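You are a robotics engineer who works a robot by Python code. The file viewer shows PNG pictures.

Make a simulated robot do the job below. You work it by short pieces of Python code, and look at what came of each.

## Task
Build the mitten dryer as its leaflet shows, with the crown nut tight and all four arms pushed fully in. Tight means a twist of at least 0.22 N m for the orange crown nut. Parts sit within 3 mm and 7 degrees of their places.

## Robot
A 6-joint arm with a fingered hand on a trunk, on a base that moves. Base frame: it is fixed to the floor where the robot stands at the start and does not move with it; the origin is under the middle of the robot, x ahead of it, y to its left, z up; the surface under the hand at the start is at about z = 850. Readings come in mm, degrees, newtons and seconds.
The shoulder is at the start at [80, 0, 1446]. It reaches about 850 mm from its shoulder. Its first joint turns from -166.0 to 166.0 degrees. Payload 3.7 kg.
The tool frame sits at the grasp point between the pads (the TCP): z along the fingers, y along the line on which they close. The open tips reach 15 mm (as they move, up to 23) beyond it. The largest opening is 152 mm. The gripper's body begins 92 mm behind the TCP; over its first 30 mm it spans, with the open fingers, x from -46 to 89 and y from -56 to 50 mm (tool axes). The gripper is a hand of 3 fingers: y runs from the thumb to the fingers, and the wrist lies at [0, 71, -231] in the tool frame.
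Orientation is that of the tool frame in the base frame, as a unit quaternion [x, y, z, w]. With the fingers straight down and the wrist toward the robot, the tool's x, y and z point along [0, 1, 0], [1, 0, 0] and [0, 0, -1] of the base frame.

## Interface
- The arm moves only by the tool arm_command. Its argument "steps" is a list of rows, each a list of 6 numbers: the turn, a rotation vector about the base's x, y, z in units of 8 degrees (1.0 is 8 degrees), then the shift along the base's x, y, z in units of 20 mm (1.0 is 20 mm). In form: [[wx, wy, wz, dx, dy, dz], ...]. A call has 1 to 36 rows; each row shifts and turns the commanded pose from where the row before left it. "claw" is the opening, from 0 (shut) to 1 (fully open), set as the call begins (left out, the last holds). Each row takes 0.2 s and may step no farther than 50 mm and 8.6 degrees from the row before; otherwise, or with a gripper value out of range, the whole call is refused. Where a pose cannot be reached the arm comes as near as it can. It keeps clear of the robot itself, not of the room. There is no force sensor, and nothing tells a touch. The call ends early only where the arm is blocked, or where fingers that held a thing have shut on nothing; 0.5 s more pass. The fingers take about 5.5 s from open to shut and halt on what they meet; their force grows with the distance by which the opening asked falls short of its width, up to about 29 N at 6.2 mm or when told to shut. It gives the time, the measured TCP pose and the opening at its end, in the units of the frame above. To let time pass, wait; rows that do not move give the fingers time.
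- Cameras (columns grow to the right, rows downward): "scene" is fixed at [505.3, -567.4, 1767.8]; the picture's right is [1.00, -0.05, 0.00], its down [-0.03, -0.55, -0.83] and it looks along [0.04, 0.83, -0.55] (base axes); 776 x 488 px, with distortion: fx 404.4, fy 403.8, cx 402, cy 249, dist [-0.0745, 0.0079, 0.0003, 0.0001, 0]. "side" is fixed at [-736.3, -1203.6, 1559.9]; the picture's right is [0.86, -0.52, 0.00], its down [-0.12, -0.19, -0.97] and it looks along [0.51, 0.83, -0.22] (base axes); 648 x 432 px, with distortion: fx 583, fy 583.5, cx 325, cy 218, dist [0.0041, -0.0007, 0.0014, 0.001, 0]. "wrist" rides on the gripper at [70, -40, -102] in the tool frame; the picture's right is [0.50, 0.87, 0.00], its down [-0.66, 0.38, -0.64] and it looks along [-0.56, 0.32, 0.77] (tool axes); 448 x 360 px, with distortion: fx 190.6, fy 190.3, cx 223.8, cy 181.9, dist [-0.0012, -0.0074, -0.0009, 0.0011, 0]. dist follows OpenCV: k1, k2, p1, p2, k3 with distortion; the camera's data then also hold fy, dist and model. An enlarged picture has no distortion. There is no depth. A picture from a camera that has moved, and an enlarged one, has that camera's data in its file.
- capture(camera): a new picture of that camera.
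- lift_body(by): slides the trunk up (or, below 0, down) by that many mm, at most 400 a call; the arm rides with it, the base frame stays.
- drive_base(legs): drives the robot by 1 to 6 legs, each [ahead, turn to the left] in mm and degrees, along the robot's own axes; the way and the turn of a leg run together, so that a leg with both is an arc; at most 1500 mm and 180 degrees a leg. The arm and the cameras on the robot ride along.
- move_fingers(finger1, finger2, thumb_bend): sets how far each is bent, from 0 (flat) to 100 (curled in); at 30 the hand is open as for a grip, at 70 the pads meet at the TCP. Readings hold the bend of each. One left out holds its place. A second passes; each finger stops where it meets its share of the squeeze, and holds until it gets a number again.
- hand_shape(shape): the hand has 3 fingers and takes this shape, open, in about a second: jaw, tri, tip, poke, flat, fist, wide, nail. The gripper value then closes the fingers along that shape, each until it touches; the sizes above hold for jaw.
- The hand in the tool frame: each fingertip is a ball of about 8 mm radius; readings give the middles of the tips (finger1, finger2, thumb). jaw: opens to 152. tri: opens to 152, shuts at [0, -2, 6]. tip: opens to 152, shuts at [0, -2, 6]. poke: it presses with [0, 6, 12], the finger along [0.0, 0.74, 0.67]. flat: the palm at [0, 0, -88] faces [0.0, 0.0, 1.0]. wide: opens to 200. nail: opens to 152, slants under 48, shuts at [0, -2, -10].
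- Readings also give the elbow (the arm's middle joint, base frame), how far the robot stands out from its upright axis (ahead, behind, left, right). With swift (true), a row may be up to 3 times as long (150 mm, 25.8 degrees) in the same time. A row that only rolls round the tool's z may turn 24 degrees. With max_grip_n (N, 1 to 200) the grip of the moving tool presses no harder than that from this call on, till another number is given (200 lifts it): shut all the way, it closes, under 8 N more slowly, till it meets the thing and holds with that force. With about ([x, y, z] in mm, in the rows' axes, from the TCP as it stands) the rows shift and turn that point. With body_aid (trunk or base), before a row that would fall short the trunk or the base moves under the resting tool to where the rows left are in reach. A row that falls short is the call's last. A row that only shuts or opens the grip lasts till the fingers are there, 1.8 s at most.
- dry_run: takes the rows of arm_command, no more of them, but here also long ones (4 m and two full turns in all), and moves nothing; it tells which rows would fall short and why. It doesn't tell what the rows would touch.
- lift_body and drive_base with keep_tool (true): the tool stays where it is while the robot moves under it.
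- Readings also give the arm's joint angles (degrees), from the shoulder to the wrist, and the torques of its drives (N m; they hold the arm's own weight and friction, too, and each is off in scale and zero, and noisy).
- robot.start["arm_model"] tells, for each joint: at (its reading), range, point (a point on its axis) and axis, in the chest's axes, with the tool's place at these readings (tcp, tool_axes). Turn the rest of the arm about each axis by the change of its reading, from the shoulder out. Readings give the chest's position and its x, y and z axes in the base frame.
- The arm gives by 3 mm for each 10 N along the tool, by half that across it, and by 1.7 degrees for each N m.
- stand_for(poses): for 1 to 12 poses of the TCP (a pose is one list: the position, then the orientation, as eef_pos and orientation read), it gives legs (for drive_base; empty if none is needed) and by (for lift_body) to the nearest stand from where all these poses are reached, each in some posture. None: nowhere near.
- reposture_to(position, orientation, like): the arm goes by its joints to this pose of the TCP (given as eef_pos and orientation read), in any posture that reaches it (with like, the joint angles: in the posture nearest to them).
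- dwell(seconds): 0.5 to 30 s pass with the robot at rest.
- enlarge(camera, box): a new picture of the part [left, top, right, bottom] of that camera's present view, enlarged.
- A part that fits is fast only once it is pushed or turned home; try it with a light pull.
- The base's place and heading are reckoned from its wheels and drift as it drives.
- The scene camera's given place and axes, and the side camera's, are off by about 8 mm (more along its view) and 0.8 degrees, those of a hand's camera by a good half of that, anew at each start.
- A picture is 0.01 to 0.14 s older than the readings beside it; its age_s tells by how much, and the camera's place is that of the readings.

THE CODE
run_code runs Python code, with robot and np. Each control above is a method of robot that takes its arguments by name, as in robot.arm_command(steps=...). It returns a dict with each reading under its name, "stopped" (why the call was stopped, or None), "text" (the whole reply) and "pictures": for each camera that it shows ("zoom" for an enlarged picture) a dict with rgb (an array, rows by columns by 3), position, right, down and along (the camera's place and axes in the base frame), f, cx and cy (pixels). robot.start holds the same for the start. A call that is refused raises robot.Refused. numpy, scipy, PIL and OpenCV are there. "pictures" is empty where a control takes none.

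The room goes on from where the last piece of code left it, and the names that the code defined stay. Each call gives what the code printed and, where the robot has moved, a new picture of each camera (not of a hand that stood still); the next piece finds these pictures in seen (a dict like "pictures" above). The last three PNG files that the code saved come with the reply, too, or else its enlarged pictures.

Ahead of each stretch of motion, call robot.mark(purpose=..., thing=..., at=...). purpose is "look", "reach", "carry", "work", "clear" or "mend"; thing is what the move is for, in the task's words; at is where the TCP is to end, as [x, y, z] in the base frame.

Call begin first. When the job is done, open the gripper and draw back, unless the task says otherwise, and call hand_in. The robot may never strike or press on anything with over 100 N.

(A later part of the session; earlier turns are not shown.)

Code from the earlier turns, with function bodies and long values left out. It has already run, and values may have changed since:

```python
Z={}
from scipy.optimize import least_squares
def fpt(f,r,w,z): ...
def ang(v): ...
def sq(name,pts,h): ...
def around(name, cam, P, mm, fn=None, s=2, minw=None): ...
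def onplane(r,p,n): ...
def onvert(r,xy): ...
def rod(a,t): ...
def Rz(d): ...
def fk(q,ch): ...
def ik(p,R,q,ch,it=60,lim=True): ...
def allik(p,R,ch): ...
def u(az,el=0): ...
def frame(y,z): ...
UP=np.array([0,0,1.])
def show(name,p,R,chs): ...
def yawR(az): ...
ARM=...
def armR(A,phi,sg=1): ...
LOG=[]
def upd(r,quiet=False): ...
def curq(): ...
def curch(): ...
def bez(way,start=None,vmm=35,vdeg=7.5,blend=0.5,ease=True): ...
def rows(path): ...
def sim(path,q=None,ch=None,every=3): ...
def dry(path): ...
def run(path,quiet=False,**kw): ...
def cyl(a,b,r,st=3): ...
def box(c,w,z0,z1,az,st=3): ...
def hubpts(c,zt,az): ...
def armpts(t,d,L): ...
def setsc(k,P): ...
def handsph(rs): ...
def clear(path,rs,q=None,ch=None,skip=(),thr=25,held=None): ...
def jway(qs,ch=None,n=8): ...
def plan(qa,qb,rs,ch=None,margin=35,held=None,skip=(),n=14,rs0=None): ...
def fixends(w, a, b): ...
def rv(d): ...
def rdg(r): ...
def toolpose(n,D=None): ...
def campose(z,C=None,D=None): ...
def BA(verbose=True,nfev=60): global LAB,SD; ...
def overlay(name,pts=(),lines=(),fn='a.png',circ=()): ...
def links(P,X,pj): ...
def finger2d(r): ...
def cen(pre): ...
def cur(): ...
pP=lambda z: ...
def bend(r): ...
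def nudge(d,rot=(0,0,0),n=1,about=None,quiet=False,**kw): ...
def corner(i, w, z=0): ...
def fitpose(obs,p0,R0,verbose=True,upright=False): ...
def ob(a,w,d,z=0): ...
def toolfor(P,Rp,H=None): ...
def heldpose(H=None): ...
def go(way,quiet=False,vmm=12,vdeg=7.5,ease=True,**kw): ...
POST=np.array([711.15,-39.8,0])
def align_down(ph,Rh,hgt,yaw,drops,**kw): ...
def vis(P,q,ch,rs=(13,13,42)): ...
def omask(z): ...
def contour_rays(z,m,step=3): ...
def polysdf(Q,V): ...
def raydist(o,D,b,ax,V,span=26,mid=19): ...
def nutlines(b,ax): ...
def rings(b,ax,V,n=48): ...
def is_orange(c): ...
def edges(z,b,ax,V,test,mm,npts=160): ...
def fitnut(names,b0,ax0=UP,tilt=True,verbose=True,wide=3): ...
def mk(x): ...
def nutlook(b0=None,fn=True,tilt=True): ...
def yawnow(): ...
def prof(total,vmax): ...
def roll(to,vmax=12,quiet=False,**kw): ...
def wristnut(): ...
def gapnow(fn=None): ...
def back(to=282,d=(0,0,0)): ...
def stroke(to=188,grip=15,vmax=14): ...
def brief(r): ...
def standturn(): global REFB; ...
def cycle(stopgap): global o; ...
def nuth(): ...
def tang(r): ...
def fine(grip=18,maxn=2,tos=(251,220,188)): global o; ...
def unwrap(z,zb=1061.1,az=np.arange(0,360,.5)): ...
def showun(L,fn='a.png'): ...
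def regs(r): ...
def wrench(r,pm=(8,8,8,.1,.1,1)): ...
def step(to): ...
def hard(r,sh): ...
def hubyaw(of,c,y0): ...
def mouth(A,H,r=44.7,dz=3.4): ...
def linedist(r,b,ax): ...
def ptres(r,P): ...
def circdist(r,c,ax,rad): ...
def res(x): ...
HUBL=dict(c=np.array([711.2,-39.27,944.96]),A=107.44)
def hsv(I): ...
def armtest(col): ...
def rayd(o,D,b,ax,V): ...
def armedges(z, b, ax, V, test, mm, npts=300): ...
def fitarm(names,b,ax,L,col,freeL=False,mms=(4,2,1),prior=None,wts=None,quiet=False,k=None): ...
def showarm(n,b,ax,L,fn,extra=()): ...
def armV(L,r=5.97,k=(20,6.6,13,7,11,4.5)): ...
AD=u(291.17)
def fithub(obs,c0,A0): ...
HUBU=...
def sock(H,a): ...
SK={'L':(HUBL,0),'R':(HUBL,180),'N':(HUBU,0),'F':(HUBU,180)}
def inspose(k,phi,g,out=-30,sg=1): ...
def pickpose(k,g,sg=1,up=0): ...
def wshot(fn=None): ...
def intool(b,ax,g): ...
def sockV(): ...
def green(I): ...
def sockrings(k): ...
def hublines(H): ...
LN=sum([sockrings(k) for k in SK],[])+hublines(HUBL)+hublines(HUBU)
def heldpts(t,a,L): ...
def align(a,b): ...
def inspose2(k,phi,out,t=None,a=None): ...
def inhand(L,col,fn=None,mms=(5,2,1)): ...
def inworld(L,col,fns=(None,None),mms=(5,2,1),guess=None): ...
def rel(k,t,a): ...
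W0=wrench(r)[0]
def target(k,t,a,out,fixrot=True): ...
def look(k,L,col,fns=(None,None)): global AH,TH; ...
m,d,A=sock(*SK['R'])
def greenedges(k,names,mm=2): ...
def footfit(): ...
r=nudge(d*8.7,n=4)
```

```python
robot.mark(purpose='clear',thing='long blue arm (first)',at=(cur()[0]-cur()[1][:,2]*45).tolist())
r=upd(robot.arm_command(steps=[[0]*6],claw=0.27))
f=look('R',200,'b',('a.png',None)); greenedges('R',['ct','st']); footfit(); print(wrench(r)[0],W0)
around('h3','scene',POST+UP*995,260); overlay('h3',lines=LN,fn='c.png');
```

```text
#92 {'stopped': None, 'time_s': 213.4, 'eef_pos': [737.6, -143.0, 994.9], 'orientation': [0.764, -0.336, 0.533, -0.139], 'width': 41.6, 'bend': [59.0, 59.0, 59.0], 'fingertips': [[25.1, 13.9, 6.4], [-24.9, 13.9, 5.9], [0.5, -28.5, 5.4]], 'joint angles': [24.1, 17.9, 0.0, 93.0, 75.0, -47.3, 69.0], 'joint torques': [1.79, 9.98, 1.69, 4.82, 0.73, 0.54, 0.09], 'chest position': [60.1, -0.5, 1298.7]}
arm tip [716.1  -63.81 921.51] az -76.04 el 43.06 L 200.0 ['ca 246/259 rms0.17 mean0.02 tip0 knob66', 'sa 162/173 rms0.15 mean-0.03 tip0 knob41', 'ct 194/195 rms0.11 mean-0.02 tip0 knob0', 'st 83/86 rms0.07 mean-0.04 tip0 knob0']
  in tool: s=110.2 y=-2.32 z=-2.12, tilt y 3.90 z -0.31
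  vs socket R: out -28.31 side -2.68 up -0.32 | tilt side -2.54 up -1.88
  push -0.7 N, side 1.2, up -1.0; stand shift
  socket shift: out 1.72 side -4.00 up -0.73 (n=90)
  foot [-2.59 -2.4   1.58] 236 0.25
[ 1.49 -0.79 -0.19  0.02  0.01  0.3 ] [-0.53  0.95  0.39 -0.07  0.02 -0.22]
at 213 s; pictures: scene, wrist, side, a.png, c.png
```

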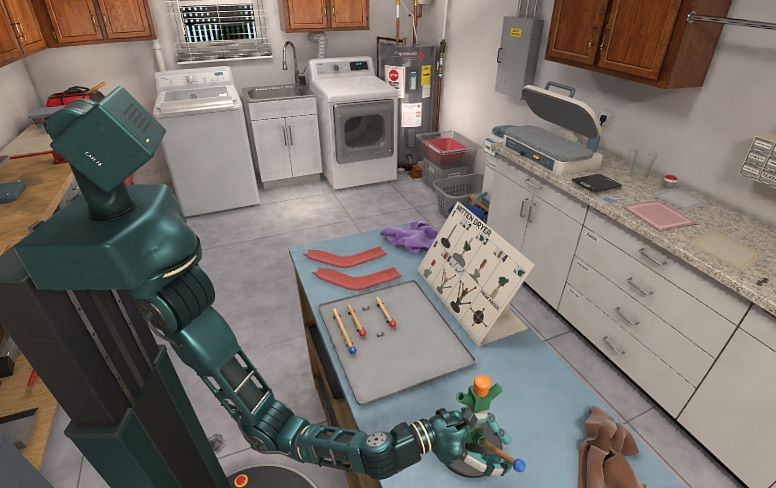

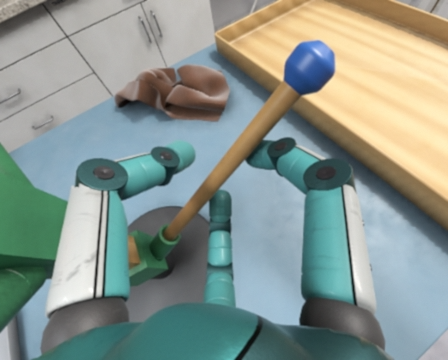

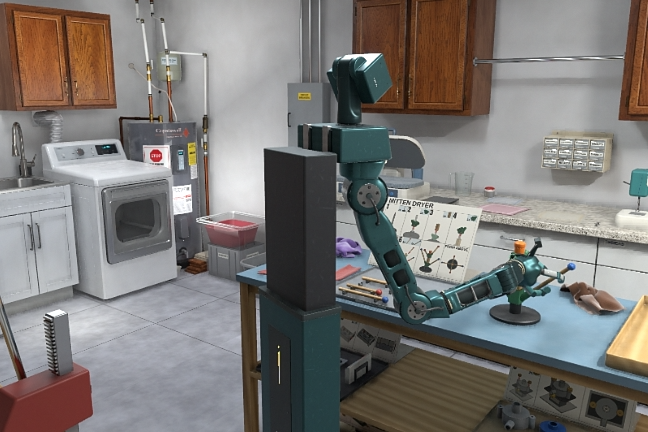

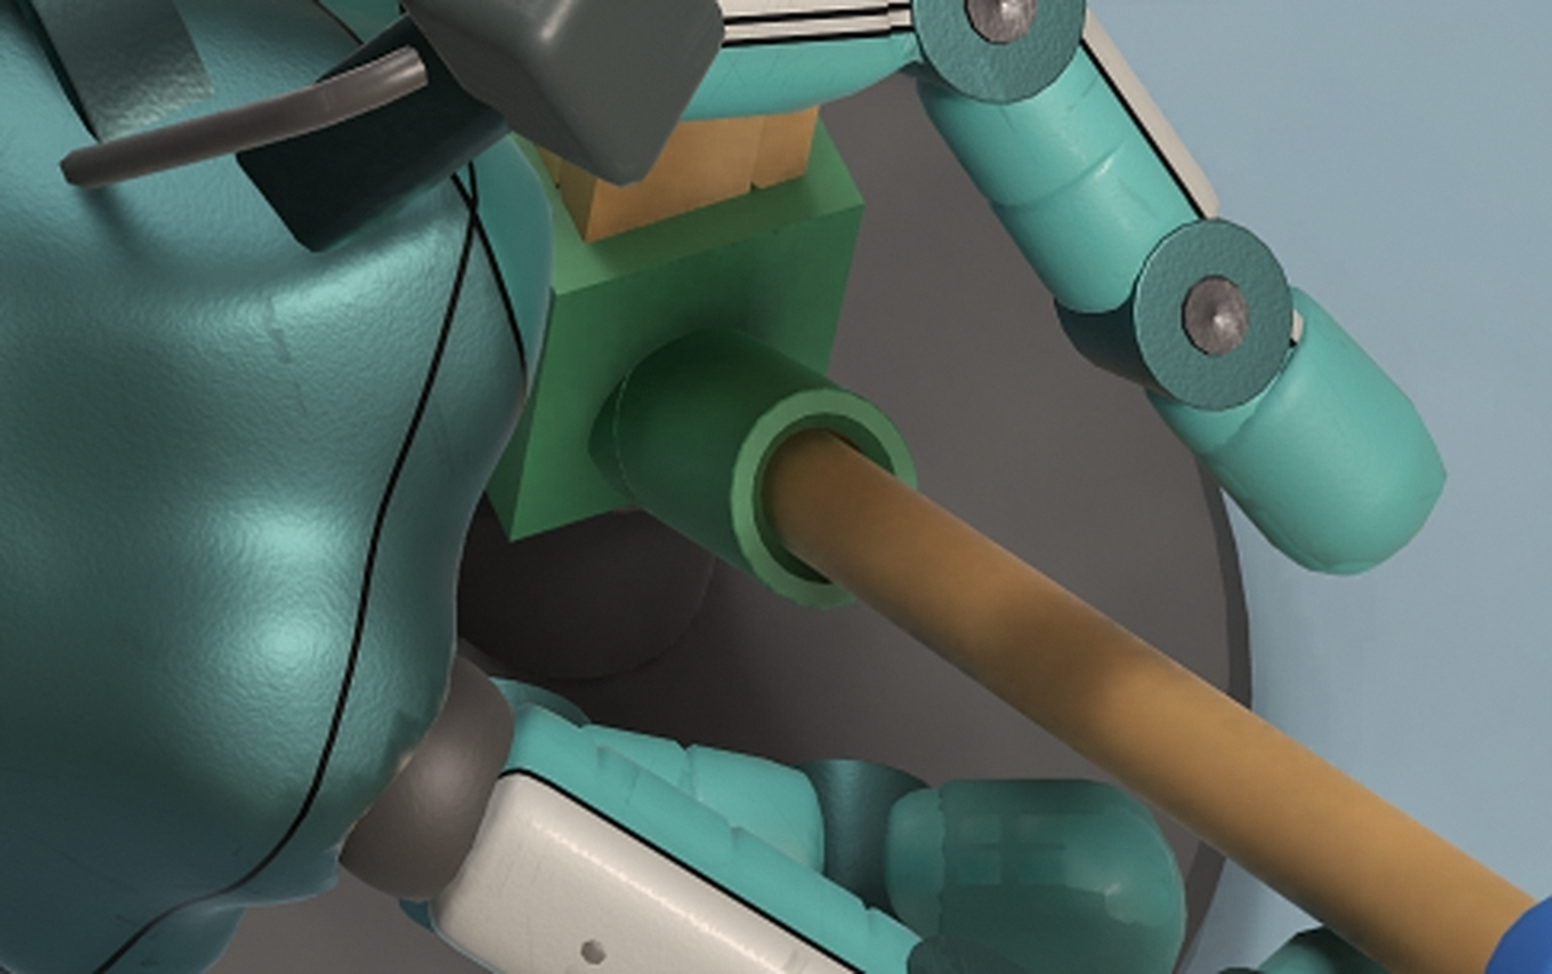

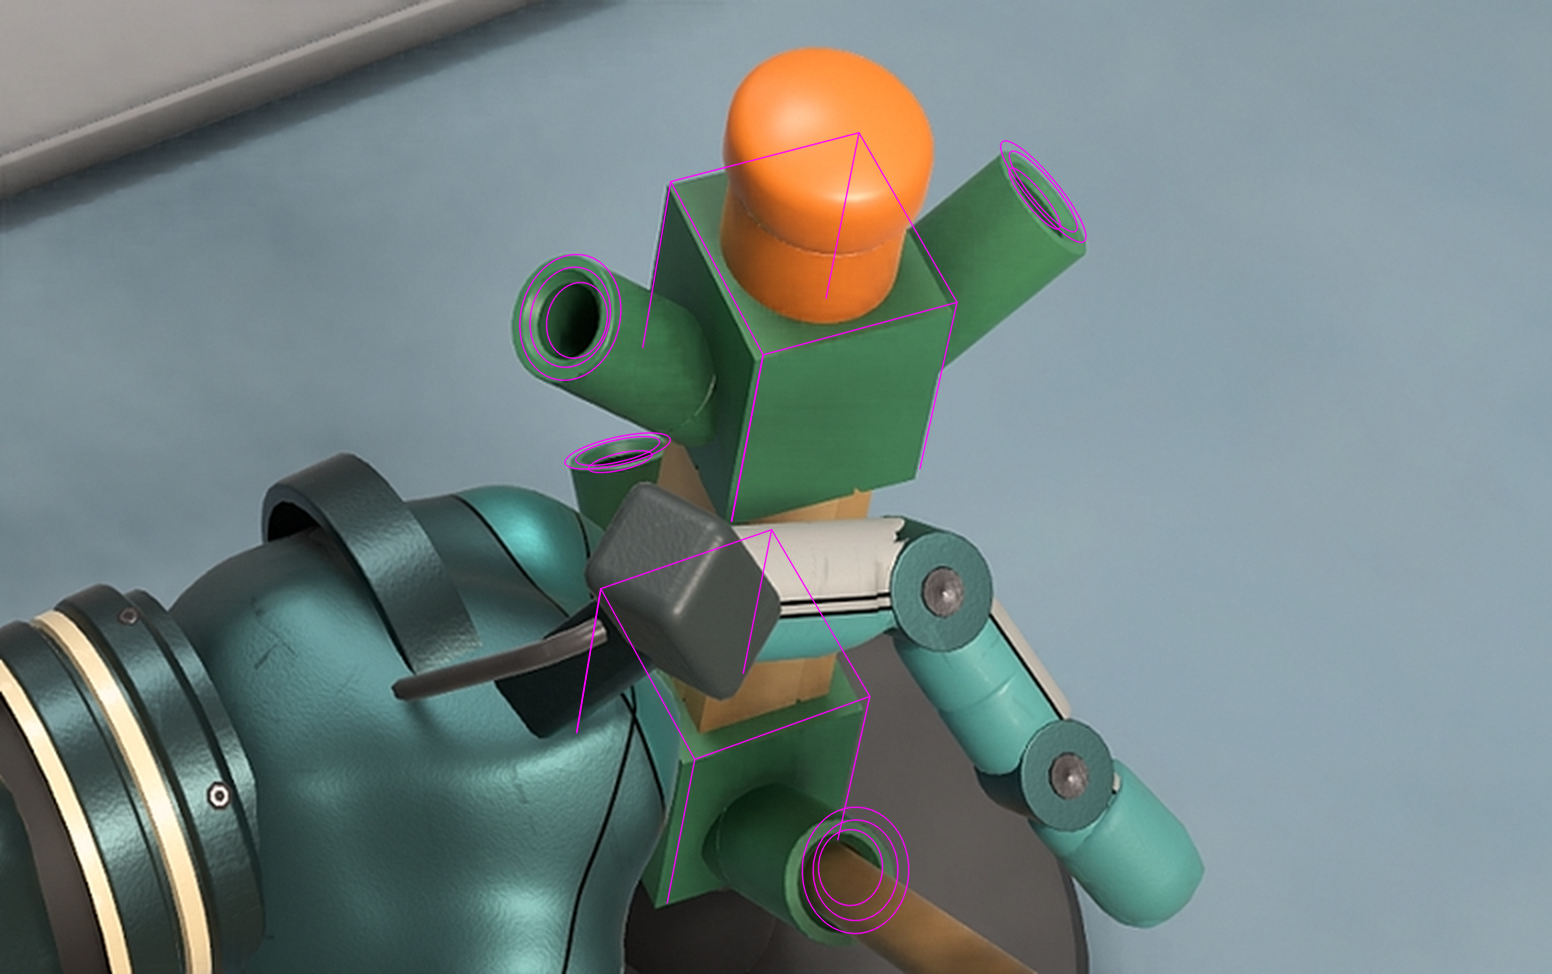

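```python
setsc('inR',armpts(f[0],f[1],200)); DONE={'R':f}
p,R=cur(); GO=np.array([0,-5.5,6.5])
w0=(p+R@np.array([0,4.5,-2]),R,.3); a=(p+R@np.array([5,5,-42]),R); b=pickpose('r2',76,up=60)
qa,_=ik(*a,curq(),curch()); qb=[q for q in allik(*b,curch()) if q[4]<0][0]; print(qa,qb)
w=fixends(plan(qa,qb,(28,28,28),margin=45),a,b)
path=bez([w0]+w+[pickpose('r2',76,up=22)],vmm=35,vdeg=8.4); print(len(path)); sim(path); clear(path,(28,28,28),thr=60)
fine=bez([w0]+w[:3],vmm=4); clear(fine,(28,28,28),thr=60); clear(fine[10:],(28,28,28),thr=60)
```

```text
[ 26.76  13.23 103.8   71.69 -51.38  75.8 ] [ -51.72   41.83   77.48  -19.17  -83.82 -153.53]
42
0 [ 737. -144.  995.] [ 24.  18.  93.  75. -47.  69.] e0.0 dq0 elb [267. -57. 985.] wr [ 501. -162. 1045.]
3 [ 695. -148. 1041.] [ 27.  13. 107.  72. -52.  68.] e0.0 dq6 elb [237. -49. 973.] wr [ 456. -159. 1072.]
6 [ 685. -141. 1112.] [ 26.  12. 113.  73. -53.  46.] e0.0 dq7 elb [234. -46. 972.] wr [ 445. -149. 1093.]
9 [ 681. -102. 1158.] [ 23.  12. 117.  68. -57.  27.] e0.0 dq6 elb [238. -41. 972.] wr [ 446. -128. 1110.]
12 [ 687.  -40. 1173.] [ 17.  13. 118.  58. -62.  11.] e0.0 dq5 elb [248. -33. 975.] wr [ 458.  -96. 1123.]
15 [ 697.   32. 1163.] [ 10.  16. 118.  45. -68.  -4.] e0.0 dq5 elb [264. -22. 980.] wr [ 476.  -58. 1133.]
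18 [ 705.  103. 1139.] [  3.  19. 115.  32. -74. -21.] e0.0 dq6 elb [283.  -7. 987.] wr [ 496.  -17. 1142.]
21 [ 704.  168. 1110.] [ -4.  22. 111.  23. -79. -40.] e0.0 dq7 elb [302.   9. 997.] wr [ 516.   22. 1151.]
24 [ 692.  225. 1079.] [ -9.  26. 106.  17. -81. -61.] e0.0 dq7 elb [ 321.   27. 1009.] wr [ 536.   59. 1159.]
27 [ 671.  271. 1049.] [-13.  30. 100.  14. -82. -83.] e0.0 dq7 elb [ 337.   46. 1022.] wr [ 552.   97. 1166.]
30 [ 643.  312. 1016.] [ -19.   34.   95.   10.  -82. -104.] e0.0 dq7 elb [ 347.   72. 1034.] wr [ 560.  146. 1171.]
33 [609. 350. 982.] [ -27.   37.   89.    4.  -83. -122.] e0.0 dq6 elb [ 346.  106. 1046.] wr [ 552.  213. 1172.]
36 [568. 384. 952.] [ -38.   39.   84.   -6.  -83. -138.] e0.0 dq5 elb [ 332.  149. 1057.] wr [ 519.  295. 1171.]
39 [522. 413. 933.] [ -50.   41.   78.  -17.  -83. -152.] e0.0 dq4 elb [ 302.  192. 1065.] wr [ 460.  379. 1163.]
41 [515. 417. 897.] [ -52.   40.   73.  -20.  -78. -151.] e0.0 dq2 elb [ 291.  191. 1058.] wr [ 449.  391. 1127.]
clear: {'post': (39.3, 'th', 0), 'table': (29.9, 'f2', 41), 'r2': (15.9, 'f2', 41), 'hub1': (38.7, 'f2', 0), 'spacer': (40.4, 'th', 0), 'hub2': (22.0, 'body', 0), 'nut': (33.0, 'th', 0), 'crb2': (28.4, 'f2', 41), 'crr2': (16.2, 'f1', 41), 'inR': (2.9, 'f1', 0)}
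clear: {'post': (39.3, 'th', 0), 'hub1': (38.7, 'f2', 0), 'spacer': (40.4, 'th', 0), 'hub2': (22.0, 'body', 0), 'nut': (33.0, 'th', 0), 'inR': (2.9, 'f1', 0)}
clear: {'post': (43.6, 'th', 0), 'hub1': (57.0, 'f2', 0), 'spacer': (47.4, 'th', 0), 'hub2': (27.1, 'th', 4), 'nut': (35.5, 'th', 0), 'inR': (16.4, 'f1', 0)}
at 213 s; pictures: none, as the robot has not moved
```

```python
r=run(bez([w0]+w[:3],vmm=30,vdeg=8.4))
if not r['stopped']:
    robot.mark(purpose='reach',thing='short red arm (first)',at=pickpose('r2',76)[0].tolist())
    path=bez(w[3:]+[pickpose('r2',76,up=20)],vmm=35,vdeg=8.4); print(len(path))
    r=run(path,claw=0.215)
def refit(show=True):
    around('h1','scene',POST+UP*995,260); around('h2','side',POST+UP*985,290)
    V=np.array([(0,0),(10.3,0),(10.3,22),(0,22)],float)
    for H,ks in((HUBL,'LR'),(HUBU,'NF')):
        around('h4','scene',H['c']-UP*10,150); around('h5','side',H['c']-UP*15,140)
        for mm in(4,2,1):
            E=[]
            for k in ks:
                m,d,A=sock(*SK[k])
                for n in('h1','h2','h4','h5'):
                    e=edges(Z[n],m-d*22,d,V,green,mm)
                    if e is not None: E.append((SK[k][1],e))
            def res(x):
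                out=[]
                for a,e in E:
                    m,d,A=sock(dict(c=H['c']+x[:3],A=H['A']+x[3]),a); out.append(rayd(*e,m-d*37,d,V*[1,37/22])[0])
                return np.r_[np.concatenate(out),x[2]*1.]
            s=least_squares(res,np.zeros(4),loss='cauchy',f_scale=max(.15,mm/6)); H['c']=H['c']+s.x[:3]; H['A']+=s.x[3]
        print('hub',ks,H['c'].round(2),round(H['A'],2),(np.abs(s.fun)<.4).sum(),len(s.fun))
    setsc('hub1',hubpts(HUBL['c'],HUBL['c'][2],HUBL['A'])); setsc('hub2',hubpts(HUBU['c'],HUBU['c'][2],HUBU['A']))
    if show:
        LN=sum([sockrings(k) for k in SK],[])+hublines(HUBL)+hublines(HUBU); overlay('h1',lines=LN,fn='a.png'); overlay('h2',lines=LN,fn='b.png')
def recheck():
    for k in DONE:
        L,c=(200,'b') if k in'LR' else (145,'r'); DONE[k]=inworld(L,c,guess=DONE[k]); rel(k,*DONE[k]); setsc('in'+k,armpts(*DONE[k],L))
refit(); recheck()
def prepick(k,g):
    t,L=ARM[k]; wshot('c.png'); around('wa','wrist',t+AD*g*.7,150)
    f=fitarm(['wf','wa'],t,AD,L,k[0]); print(f[0]+f[1]*g-t-AD*g); intool(f[0],f[1],0); intool(t,AD,0)
prepick('r2',76)
```

```text
#93 {'stopped': None, 'time_s': 215.4, 'eef_pos': [681.1, -135.0, 1127.9], 'orientation': [0.666, -0.136, 0.732, 0.038], 'width': 41.7, 'bend': [59.0, 59.0, 59.0], 'fingertips': [[25.1, 13.9, 6.4], [-24.9, 13.9, 5.9], [0.5, -28.5, 5.4]], 'joint angles': [25.9, 11.7, 0.0, 114.9, 72.4, -54.1, 43.1], 'joint torques': [1.87, 8.13, 1.72, 4.13, 0.69, 0.76, 0.1], 'chest position': [60.1, -0.3, 1298.7]}
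  off by [-2.43  1.7   0.95] [0.06 0.27 0.09]
37
#94 {'stopped': None, 'time_s': 223.0, 'eef_pos': [520.1, 416.8, 895.6], 'orientation': [0.825, -0.565, 0.001, 0.004], 'width': 33.5, 'bend': [62.0, 62.0, 61.0], 'fingertips': [[21.0, 12.7, 5.5], [-20.9, 12.3, 6.4], [0.8, -24.5, 6.1]], 'joint angles': [-51.6, 39.7, 0.0, 72.6, -19.7, -77.4, -151.6], 'joint torques': [1.99, 13.15, 1.18, 4.86, -0.19, 0.61, 0.29], 'chest position': [60.3, -0.2, 1298.7]}
  off by [ 3.26 -1.09  0.06] [-0.45  0.04  0.07]
hub LR [709.81 -41.04 945.4 ] 104.64 562 614
hub NF [ 709.88  -41.25 1061.02] 192.4 628 684
arm tip [716.16 -63.95 921.62] az -75.61 el 43.01 L 200.0 ['ca 251/262 rms0.20 mean-0.02 tip0 knob65', 'sa 242/255 rms0.16 mean-0.05 tip0 knob35', 'ct 171/173 rms0.10 mean0.00 tip0 knob0', 'st 168/168 rms0.08 mean-0.02 tip0 knob0']
  vs socket R: out -29.33 side 0.35 up 0.23 | tilt side -0.18 up -1.98
arm tip [494.17 490.68 867.09] az -69.03 el 0.25 L 145.0 ['wf 207/298 rms0.23 mean-0.13 tip9 knob65', 'wa 242/263 rms0.10 mean0.04 tip18 knob0']
[ 0.94  0.96 -0.89]
  in tool: s=78.9 y=-4.17 z=27.42, tilt y 0.27 z 0.16
  in tool: s=78.4 y=-2.95 z=26.55, tilt y 0.07 z 0.40
at 223 s; pictures: scene, wrist, side, a.png, b.png, c.png
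```

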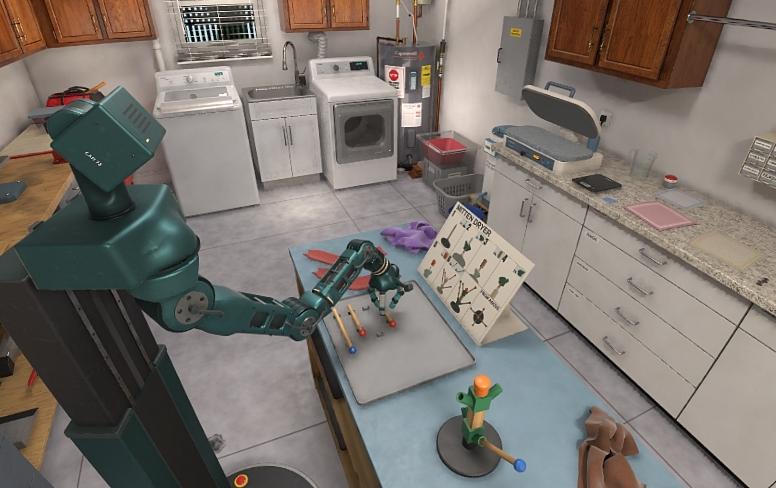

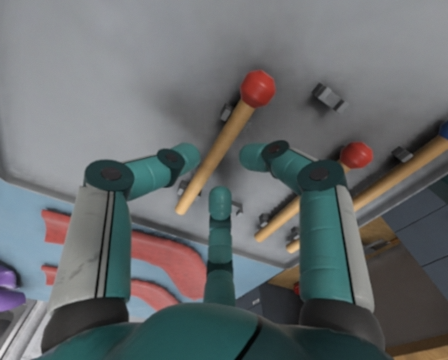

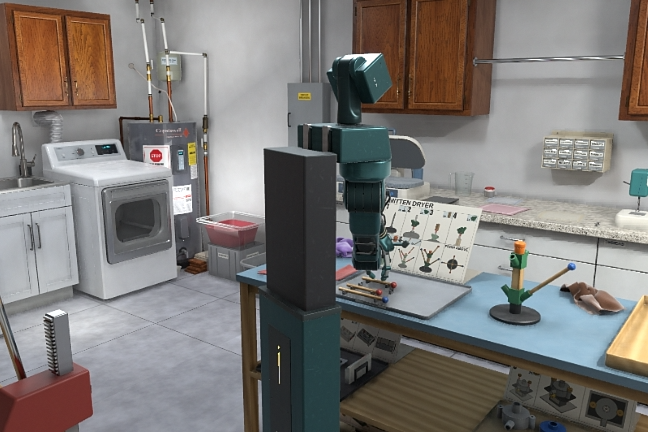

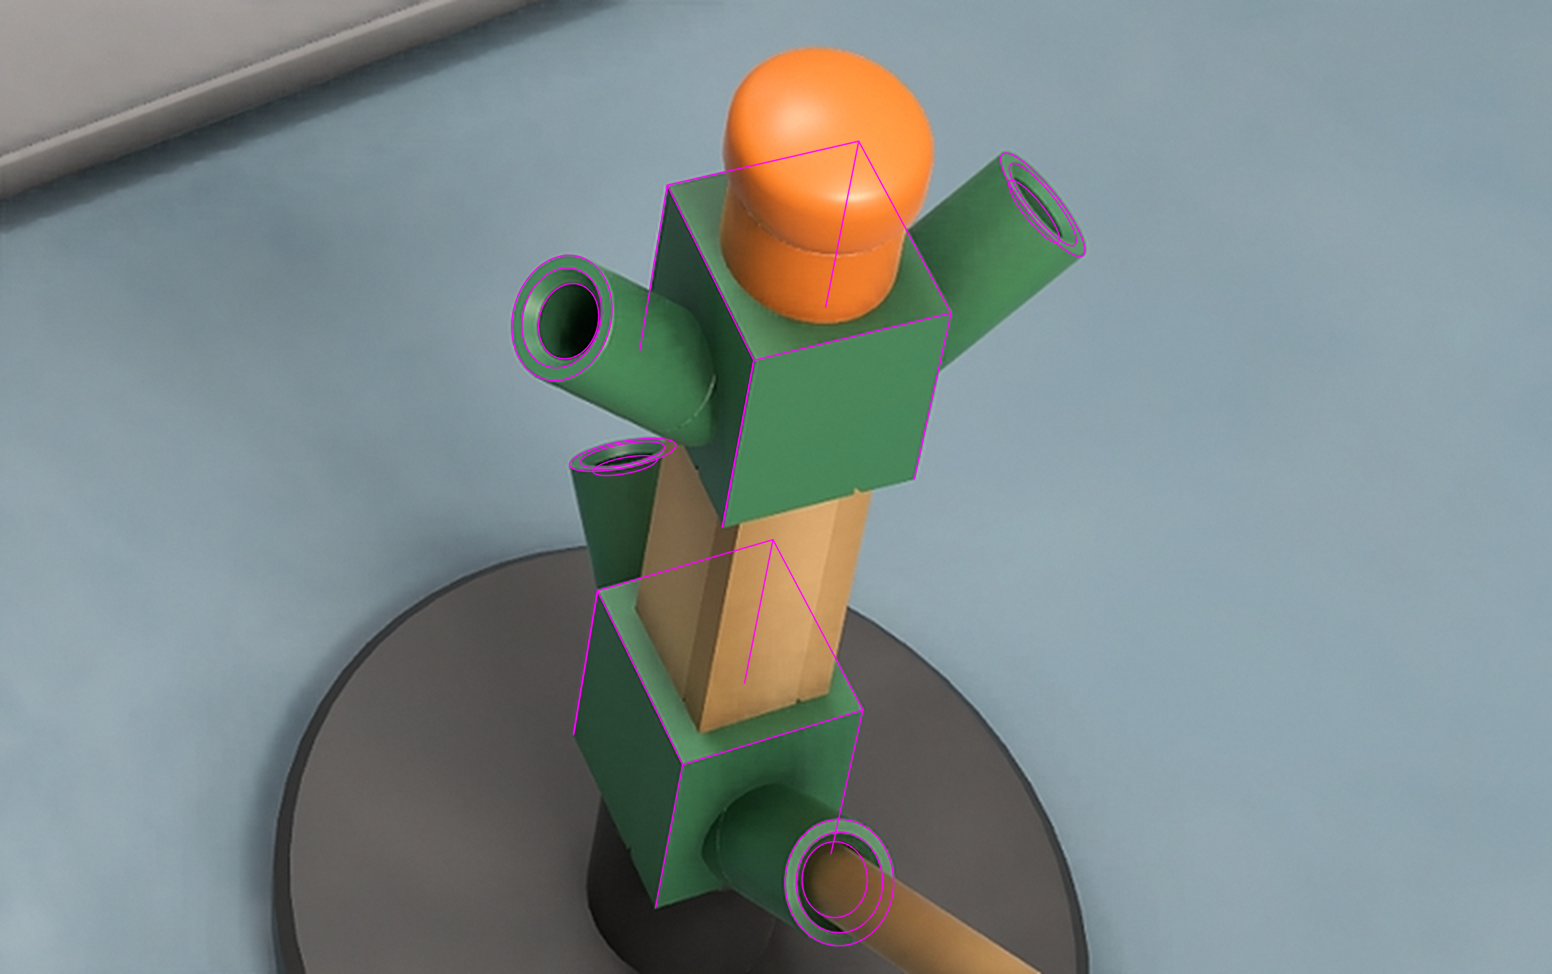

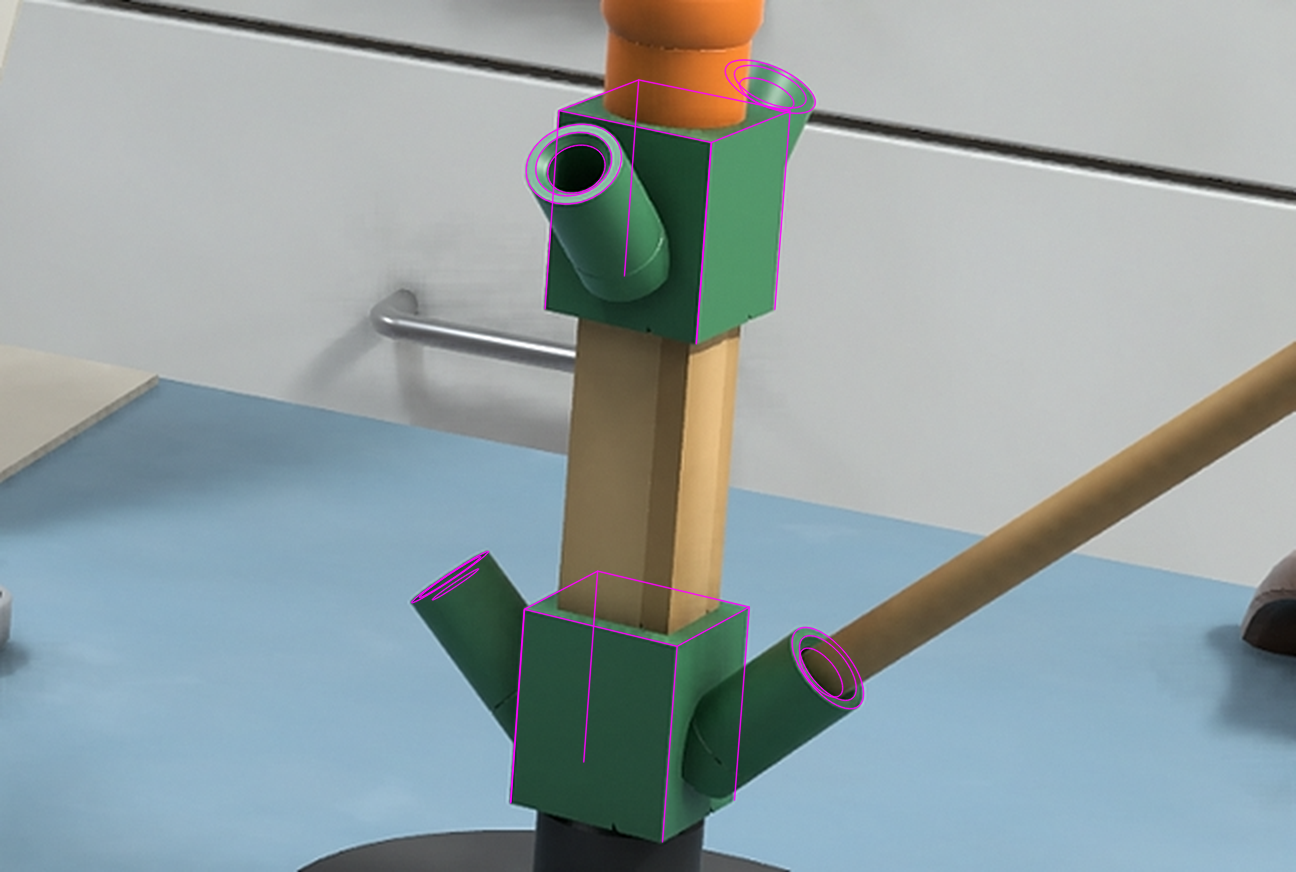

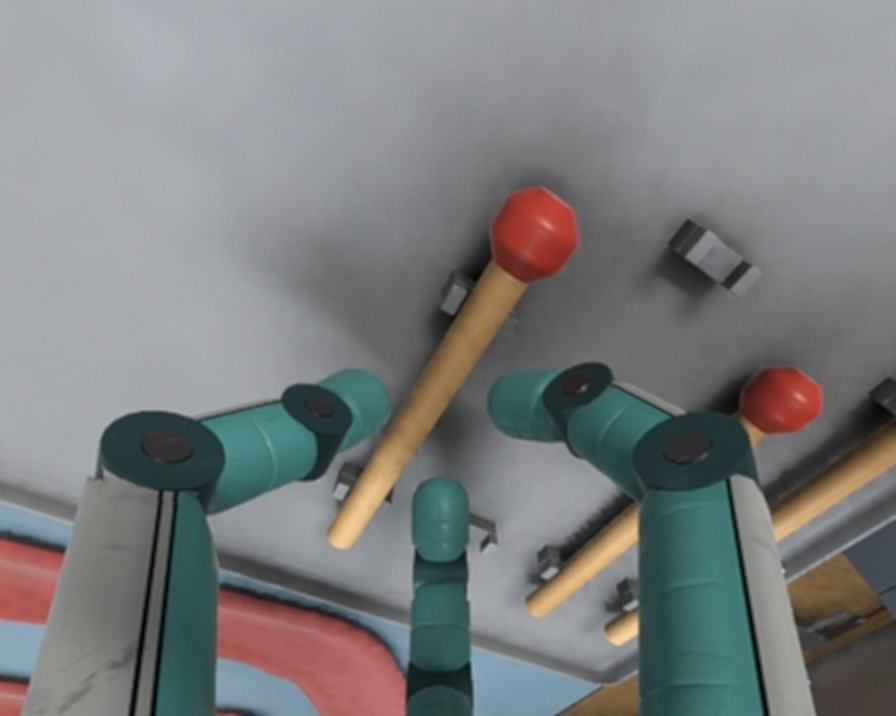

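```python
p,R=cur()
r=go([(p+R@np.array([-2.6,1.9,8]),yawR(201.17)),(p+R@np.array([-2.6,1.9,19.7]),yawR(201.17))],vmm=9,max_grip_n=14)
prepick('r2',76)
print([ (i,l.get('bend'),l.get('fingertips')) for i,l in enumerate(LOG[:12])])
```

```text
#95 {'stopped': None, 'time_s': 224.4, 'eef_pos': [516.6, 418.2, 875.3], 'orientation': [0.825, -0.565, 0.0, -0.002], 'width': 33.5, 'bend': [62.0, 62.0, 61.0], 'fingertips': [[21.0, 12.7, 5.5], [-20.9, 12.3, 6.4], [0.8, -24.5, 6.1]], 'joint angles': [-51.8, 38.5, 0.0, 70.5, -19.9, -73.9, -149.9], 'joint torques': [1.55, 13.89, 1.76, 4.74, -0.24, 0.57, 0.24], 'chest position': [60.1, -0.1, 1298.7]}
  off by [-0.15  0.31 -0.2 ] [ 0.19 -0.14  0.04]
arm tip [494.23 490.36 867.36] az -69.02 el 0.25 L 145.0 ['wf 216/300 rms0.23 mean-0.10 tip11 knob68', 'wa 227/249 rms0.10 mean0.02 tip18 knob0']
[ 1.01  0.65 -0.61]
  in tool: s=75.6 y=-6.01 z=7.28, tilt y 0.23 z -0.37
  in tool: s=75.4 y=-4.83 z=6.67, tilt y 0.04 z -0.12
[(0, [47.0, 47.0, 47.0], [[44.8, 25.7, 6.1], [-44.3, 26.3, 5.7], [-0.2, -51.7, 5.9]]), (1, [47.0, 47.0, 47.0], [[44.8, 25.7, 6.1], [-44.3, 26.3, 5.7], [-0.2, -51.7, 5.9]]), (2, [47.0, 47.0, 47.0], [[44.8, 25.7, 6.1], [-44.3, 26.3, 5.7], [-0.2, -51.7, 5.9]]), (3, [62.0, 62.0, 47.0], [[19.1, 11.2, 6.3], [-18.8, 11.3, 5.8], [-0.2, -51.7, 5.9]]), (4, [63.0, 63.0, 47.0], [[19.1, 11.2, 6.3], [-18.8, 11.3, 5.8], [-0.2, -51.7, 5.9]]), (5, [63.0, 63.0, 47.0], [[19.1, 11.2, 6.3], [-18.8, 11.3, 5.8], [-0.2, -51.7, 5.9]]), (6, [66.0, 66.0, 53.0], [[11.9, 6.7, 8.1], [-12.7, 6.3, 7.9], [-0.4, -40.6, 6.7]]), (7, [67.0, 67.0, 52.0], [[11.2, 5.6, 7.1], [-11.0, 7.0, 6.7], [0.2, -41.5, 5.7]]), (8, [68.0, 67.0, 52.0], [[11.2, 5.6, 7.1], [-11.1, 6.3, 6.9], [0.2, -41.5, 5.7]]), (9, [68.0, 67.0, 52.0], [[11.2, 5.6, 7.1], [-11.1, 6.3, 6.9], [0.2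, -41.5, 5.7]]), (10, [68.0, 67.0, 52.0], [[11.2, 5.6, 7.1], [-11.1, 6.3, 6.9], [0.2, -41.5, 5.7]]), (11, [68.0, 67.0, 54.0], [[11.1, 7.0, 6.2], [-11.1, 7.0, 6.1], [0.0, -41.6, 7.7]])]
at 224 s; pictures: scene, wrist, side, c.png
```

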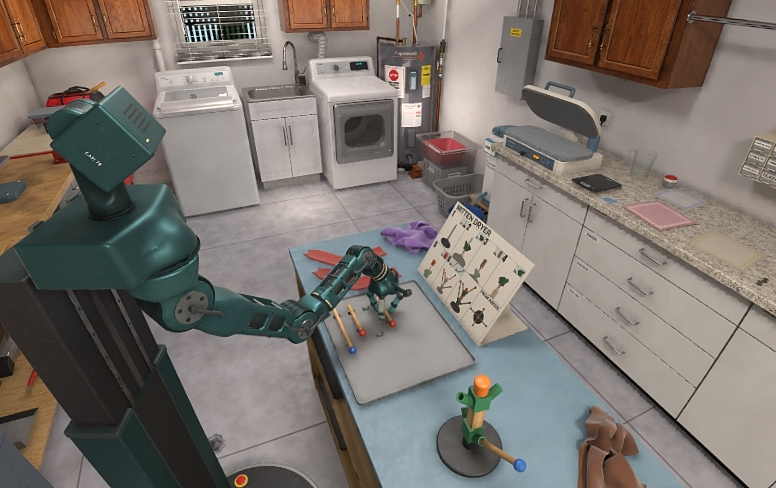

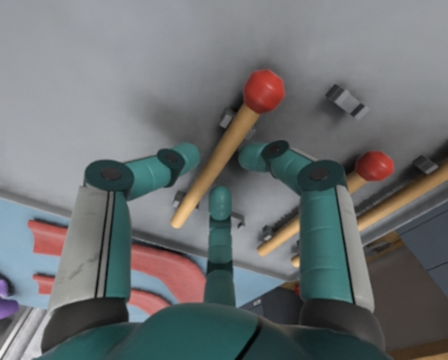

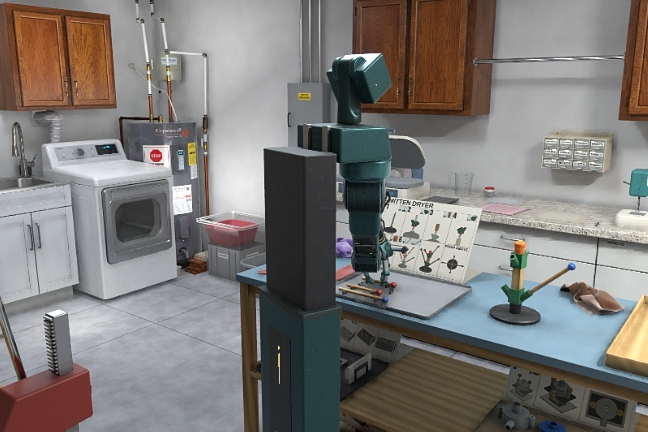

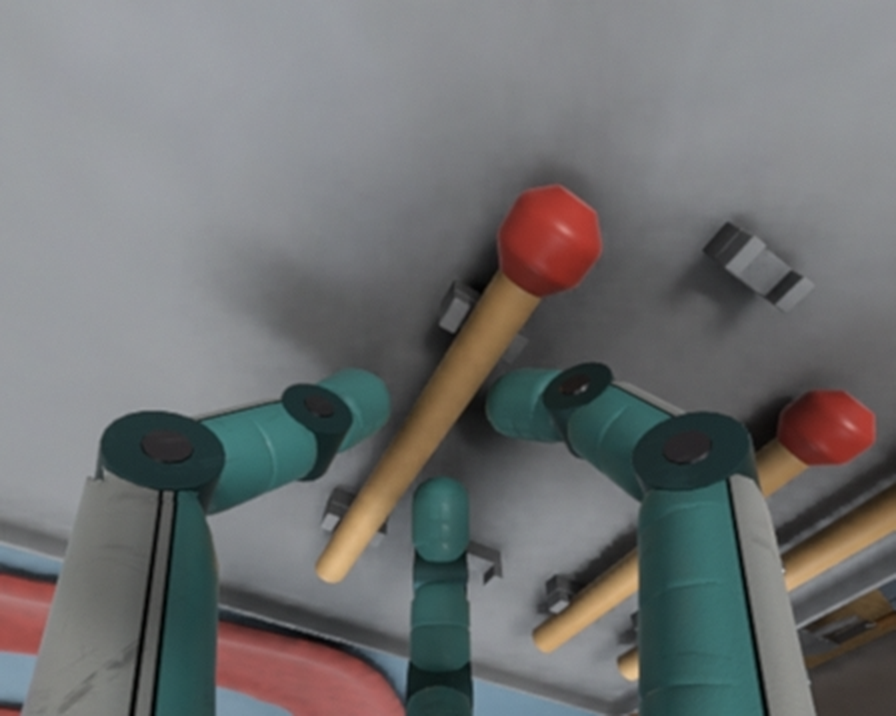

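```python
r=upd(robot.move_fingers(finger1=bend(12.5),finger2=bend(12.5),thumb_bend=bend(8)))
TH,AH=intool(ARM['r2'][0],AD,0); TH,AH=inhand(145,'r','a.png',mms=(3,2,1)); print(wrench(r)[0])
p,R=cur(); around('wa','wrist',p,110,'b.png')
setsc('r2',None)
a=(p+UP*40,R); b=inspose2('F',-83,24)
qa,_=ik(*a,curq(),curch()); S=[q for q in allik(*b,curch()) if q[4]<0]; print(qa,S)
w=fixends(plan(qa,S[0],(13,13,18),margin=45,held=heldpts(TH,AH,145)),a,b)
path=bez(w+[inspose2('F',-83,9)],vmm=35,vdeg=8.4); print(len(path)); sim(path); clear(path[4:],(13,13,18),qa,thr=70,held=heldpts(TH,AH,145))
print([ (P+Q@TH).round().tolist() for P,Q in path[-14:]], sock(*SK['F']))
```

```text
#96 {'stopped': None, 'time_s': 225.6, 'eef_pos': [516.1, 419.0, 876.2], 'orientation': [0.825, -0.566, 0.0, -0.004], 'width': 12.4, 'bend': [65.0, 65.0, 69.0], 'fingertips': [[14.3, 7.6, 8.2], [-13.4, 7.7, 8.4], [0.1, -15.0, 9.0]], 'joint angles': [-51.8, 38.5, 0.0, 70.7, -19.9, -74.0, -149.9], 'joint torques': [1.49, 11.72, 1.53, 3.8, 0.01, 0.08, 0.27], 'chest position': [60.4, 0.0, 1298.7]}
  in tool: s=74.9 y=-4.63 z=7.63, tilt y -0.03 z -0.22
arm tip [492.36 490.11 867.66] az -68.79 el 0.17 L 145.0 ['wf 193/300 rms0.21 mean-0.03 tip8 knob63', 'wt 216/229 rms0.15 mean0.03 tip30 knob0']
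  in tool: s=75.5 y=-4.28 z=8.05, tilt y -0.06 z -0.39
[-1.68 -0.94 -1.27  0.    0.01 -0.02]
[ -51.76   40.42   75.85  -19.35  -80.6  -152.32] [array([-18.7 ,  68.13,  29.12, -52.1 , -68.48, 122.38])]
37
0 [516. 418. 876.] [ -52.   38.   71.  -20.  -74. -150.] e0.0 dq0 elb [ 289.  188. 1053.] wr [ 449.  391. 1106.]
3 [531. 404. 924.] [ -49.   37.   83.  -19.  -80. -146.] e0.0 dq6 elb [ 294.  175. 1046.] wr [ 454.  358. 1148.]
6 [564. 370. 947.] [ -43.   29.   98.  -21.  -78. -129.] e0.0 dq6 elb [ 285.  133. 1018.] wr [ 455.  289. 1146.]
9 [594. 335. 971.] [ -38.   22.  107.  -25.  -74. -109.] e0.0 dq7 elb [268.  99. 996.] wr [ 446.  236. 1134.]
12 [623. 299. 995.] [-34.  17. 111. -31. -68. -85.] e0.0 dq8 elb [249.  74. 982.] wr [ 438.  202. 1114.]
15 [ 652.  263. 1017.] [-32.  13. 111. -39. -63. -56.] e0.0 dq10 elb [234.  59. 974.] wr [ 435.  185. 1090.]
18 [ 679.  227. 1039.] [-31.  13. 106. -48. -61. -26.] e0.0 dq10 elb [233.  57. 973.] wr [ 444.  185. 1068.]
21 [ 708.  189. 1060.] [-31.  16.  98. -56. -64.   4.] e0.0 dq10 elb [251.  67. 981.] wr [ 467.  198. 1059.]
24 [ 736.  149. 1082.] [-31.  24.  88. -60. -69.  31.] e0.0 dq9 elb [ 286.   87. 1001.] wr [ 505.  219. 1067.]
27 [ 762.  109. 1105.] [-29.  34.  75. -61. -73.  57.] e0.0 dq8 elb [ 333.  109. 1036.] wr [ 558.  235. 1092.]
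30 [ 789.   66. 1122.] [-26.  47.  60. -59. -75.  82.] e0.0 dq8 elb [ 384.  121. 1090.] wr [ 618.  236. 1129.]
33 [ 810.   20. 1131.] [-22.  60.  42. -55. -72. 107.] e0.0 dq8 elb [ 430.  117. 1156.] wr [ 674.  215. 1173.]
36 [ 807.  -12. 1121.] [-19.  63.  38. -51. -71. 119.] e0.0 dq6 elb [ 443.  103. 1175.] wr [ 692.  188. 1192.]
clear: {'post': (39.0, 'held', 32), 'table': (55.2, 'held', 0), 'spacer': (54.3, 'held', 32), 'hub2': (3.0, 'held', 32), 'nut': (28.4, 'held', 32), 'crb2': (58.7, 'held', 0), 'crr2': (45.2, 'f1', 0)}
[[721.0, 97.0, 1114.0], [723.0, 81.0, 1113.0], [725.0, 66.0, 1113.0], [727.0, 52.0, 1111.0], [730.0, 40.0, 1110.0], [734.0, 28.0, 1107.0], [739.0, 18.0, 1104.0], [744.0, 9.0, 1100.0], [749.0, -0.0, 1095.0], [755.0, -8.0, 1090.0], [761.0, -16.0, 1084.0], [765.0, -23.0, 1079.0], [767.0, -28.0, 1073.0], [760.0, -30.0, 1064.0]] (array([ 753.51,  -31.66, 1057.82]), array([0.69, 0.15, 0.71]), np.float64(12.396678741657638))
at 226 s; pictures: scene, wrist, side, a.png, b.png
```

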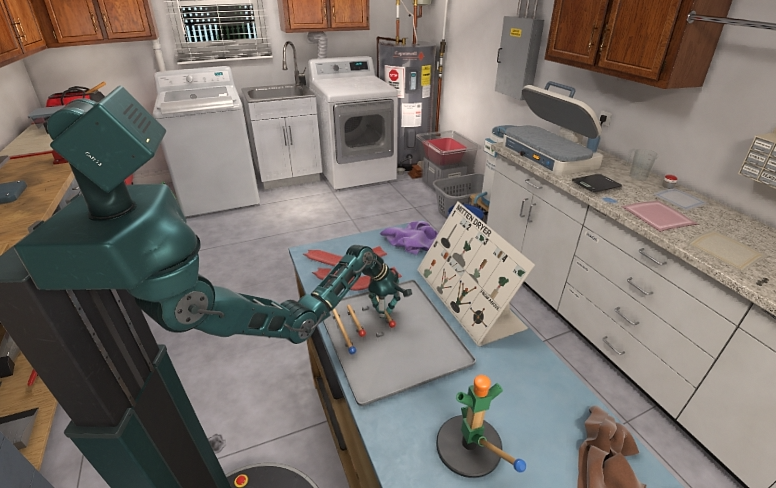

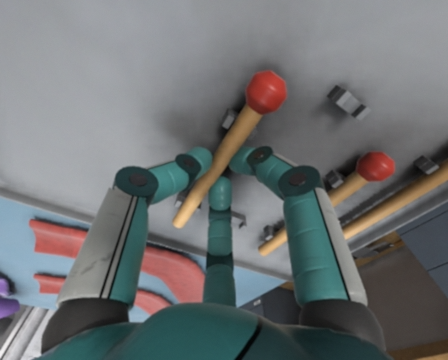

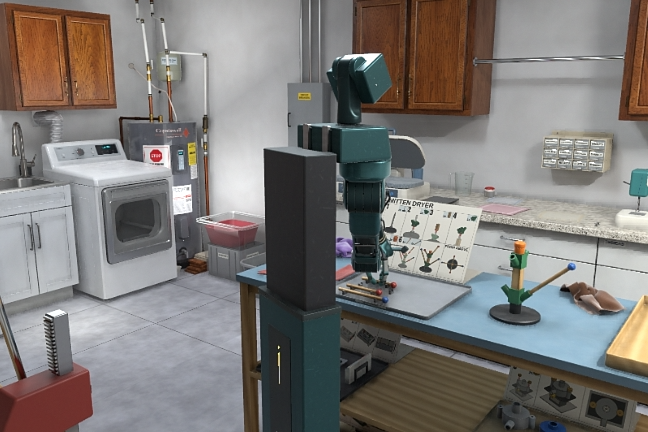

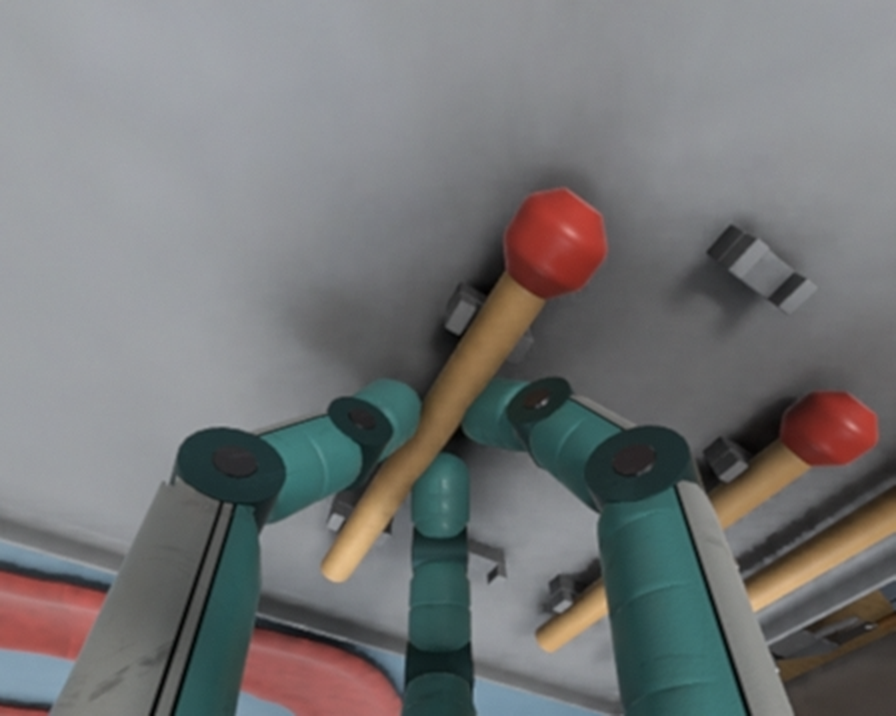

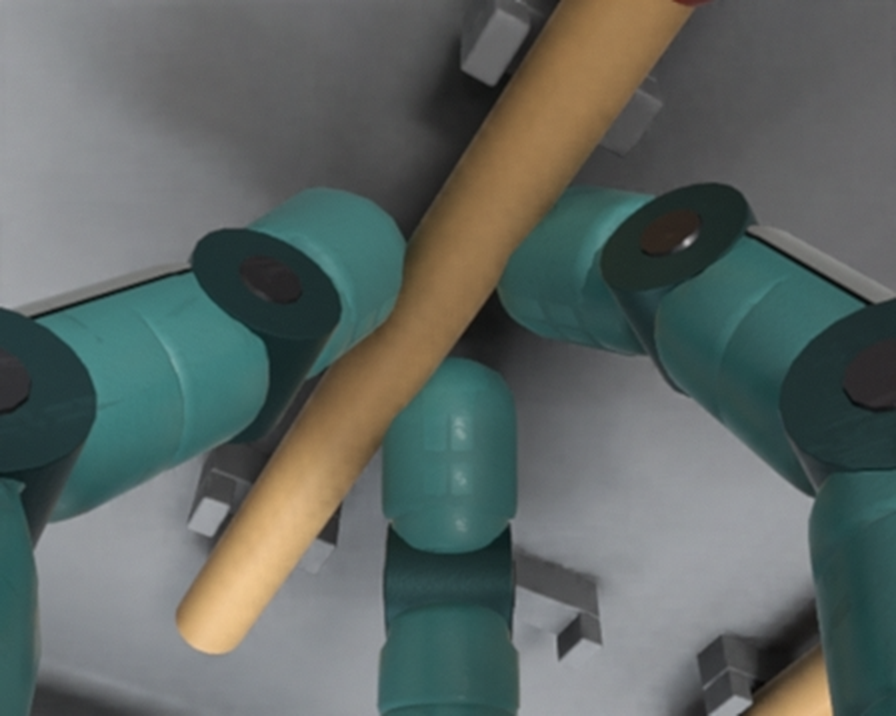

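```python
dr=robot.dry_run(steps=rows(path)); print(dr['text'][:300])
if 'every row is in reach' in dr['text']:
    robot.mark(purpose='carry',thing='short red arm (first) to the far socket of the upper hub',at=inspose2('F',-83,0)[0].tolist())
    r=run(path)
    p,R=cur(); t1,a1=inhand(145,'r'); rel('F',p+R@t1,R@a1)
    f=look('F',145,'r',('a.png','b.png')); W0=wrench(r)[0]; print(W0)
    overlay('wt',lines=sockrings('F'),fn='c.png');
```

```text
every row is in reach
fingertips at the last pose, as now bent (base frame): [[813.0, -20.0, 1136.0], [794.0, -24.0, 1117.0], [819.0, -17.0, 1110.0]]
#97 {'stopped': None, 'time_s': 233.2, 'eef_pos': [807.5, -13.3, 1121.5], 'orientation': [0.716, -0.182, 0.347, 0.577], 'width': 11.1, 'bend': [66.0, 66.0, 69.0], 'fingertips': [[13.0, 8.2, 6.6], [-13.2, 7.4, 7.5], [0.2, -14.7, 8.2]], 'joint angles': [-18.8, 63.2, 0.0, 37.7, -51.1, -71.0, 119.6], 'joint torques': [1.67, 16.48, 1.64, 4.22, -0.97, 0.44, 0.13], 'chest position': [60.2, -0.1, 1298.7]}
  off by [ 0.11 -1.26 -0.73] [ 0.1  -0.01 -0.27]
arm tip [ 759.16  -31.05 1062.86] az 11.25 el 45.29 L 145.0 ['wf 191/287 rms0.21 mean-0.03 tip14 knob44', 'wt 193/213 rms0.15 mean-0.02 tip29 knob0']
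  in tool: s=76.3 y=-3.89 z=8.43, tilt y 0.27 z 0.13
  vs socket F: out 7.56 side -0.62 up -0.44 | tilt side -0.81 up 0.29
arm tip [ 761.28  -28.84 1062.54] az 11.11 el 45.58 L 145.0 ['ca 245/260 rms0.14 mean0.02 tip14 knob52', 'sa 220/238 rms0.16 mean0.01 tip4 knob46', 'ct 210/221 rms0.07 mean0.04 tip13 knob0', 'st 221/222 rms0.09 mean0.01 tip7 knob0']
  in tool: s=74.8 y=-5.72 z=7.04, tilt y 0.57 z 0.18
  vs socket F: out 9.13 side 1.09 up -2.45 | tilt side -0.90 up 0.59
  push 0.3 N, side 0.2, up 0.6; stand shift
[-0.65  0.05  0.25 -0.05 -0.    0.03]
at 233 s; pictures: scene, wrist, side, a.png, b.png, c.png
```

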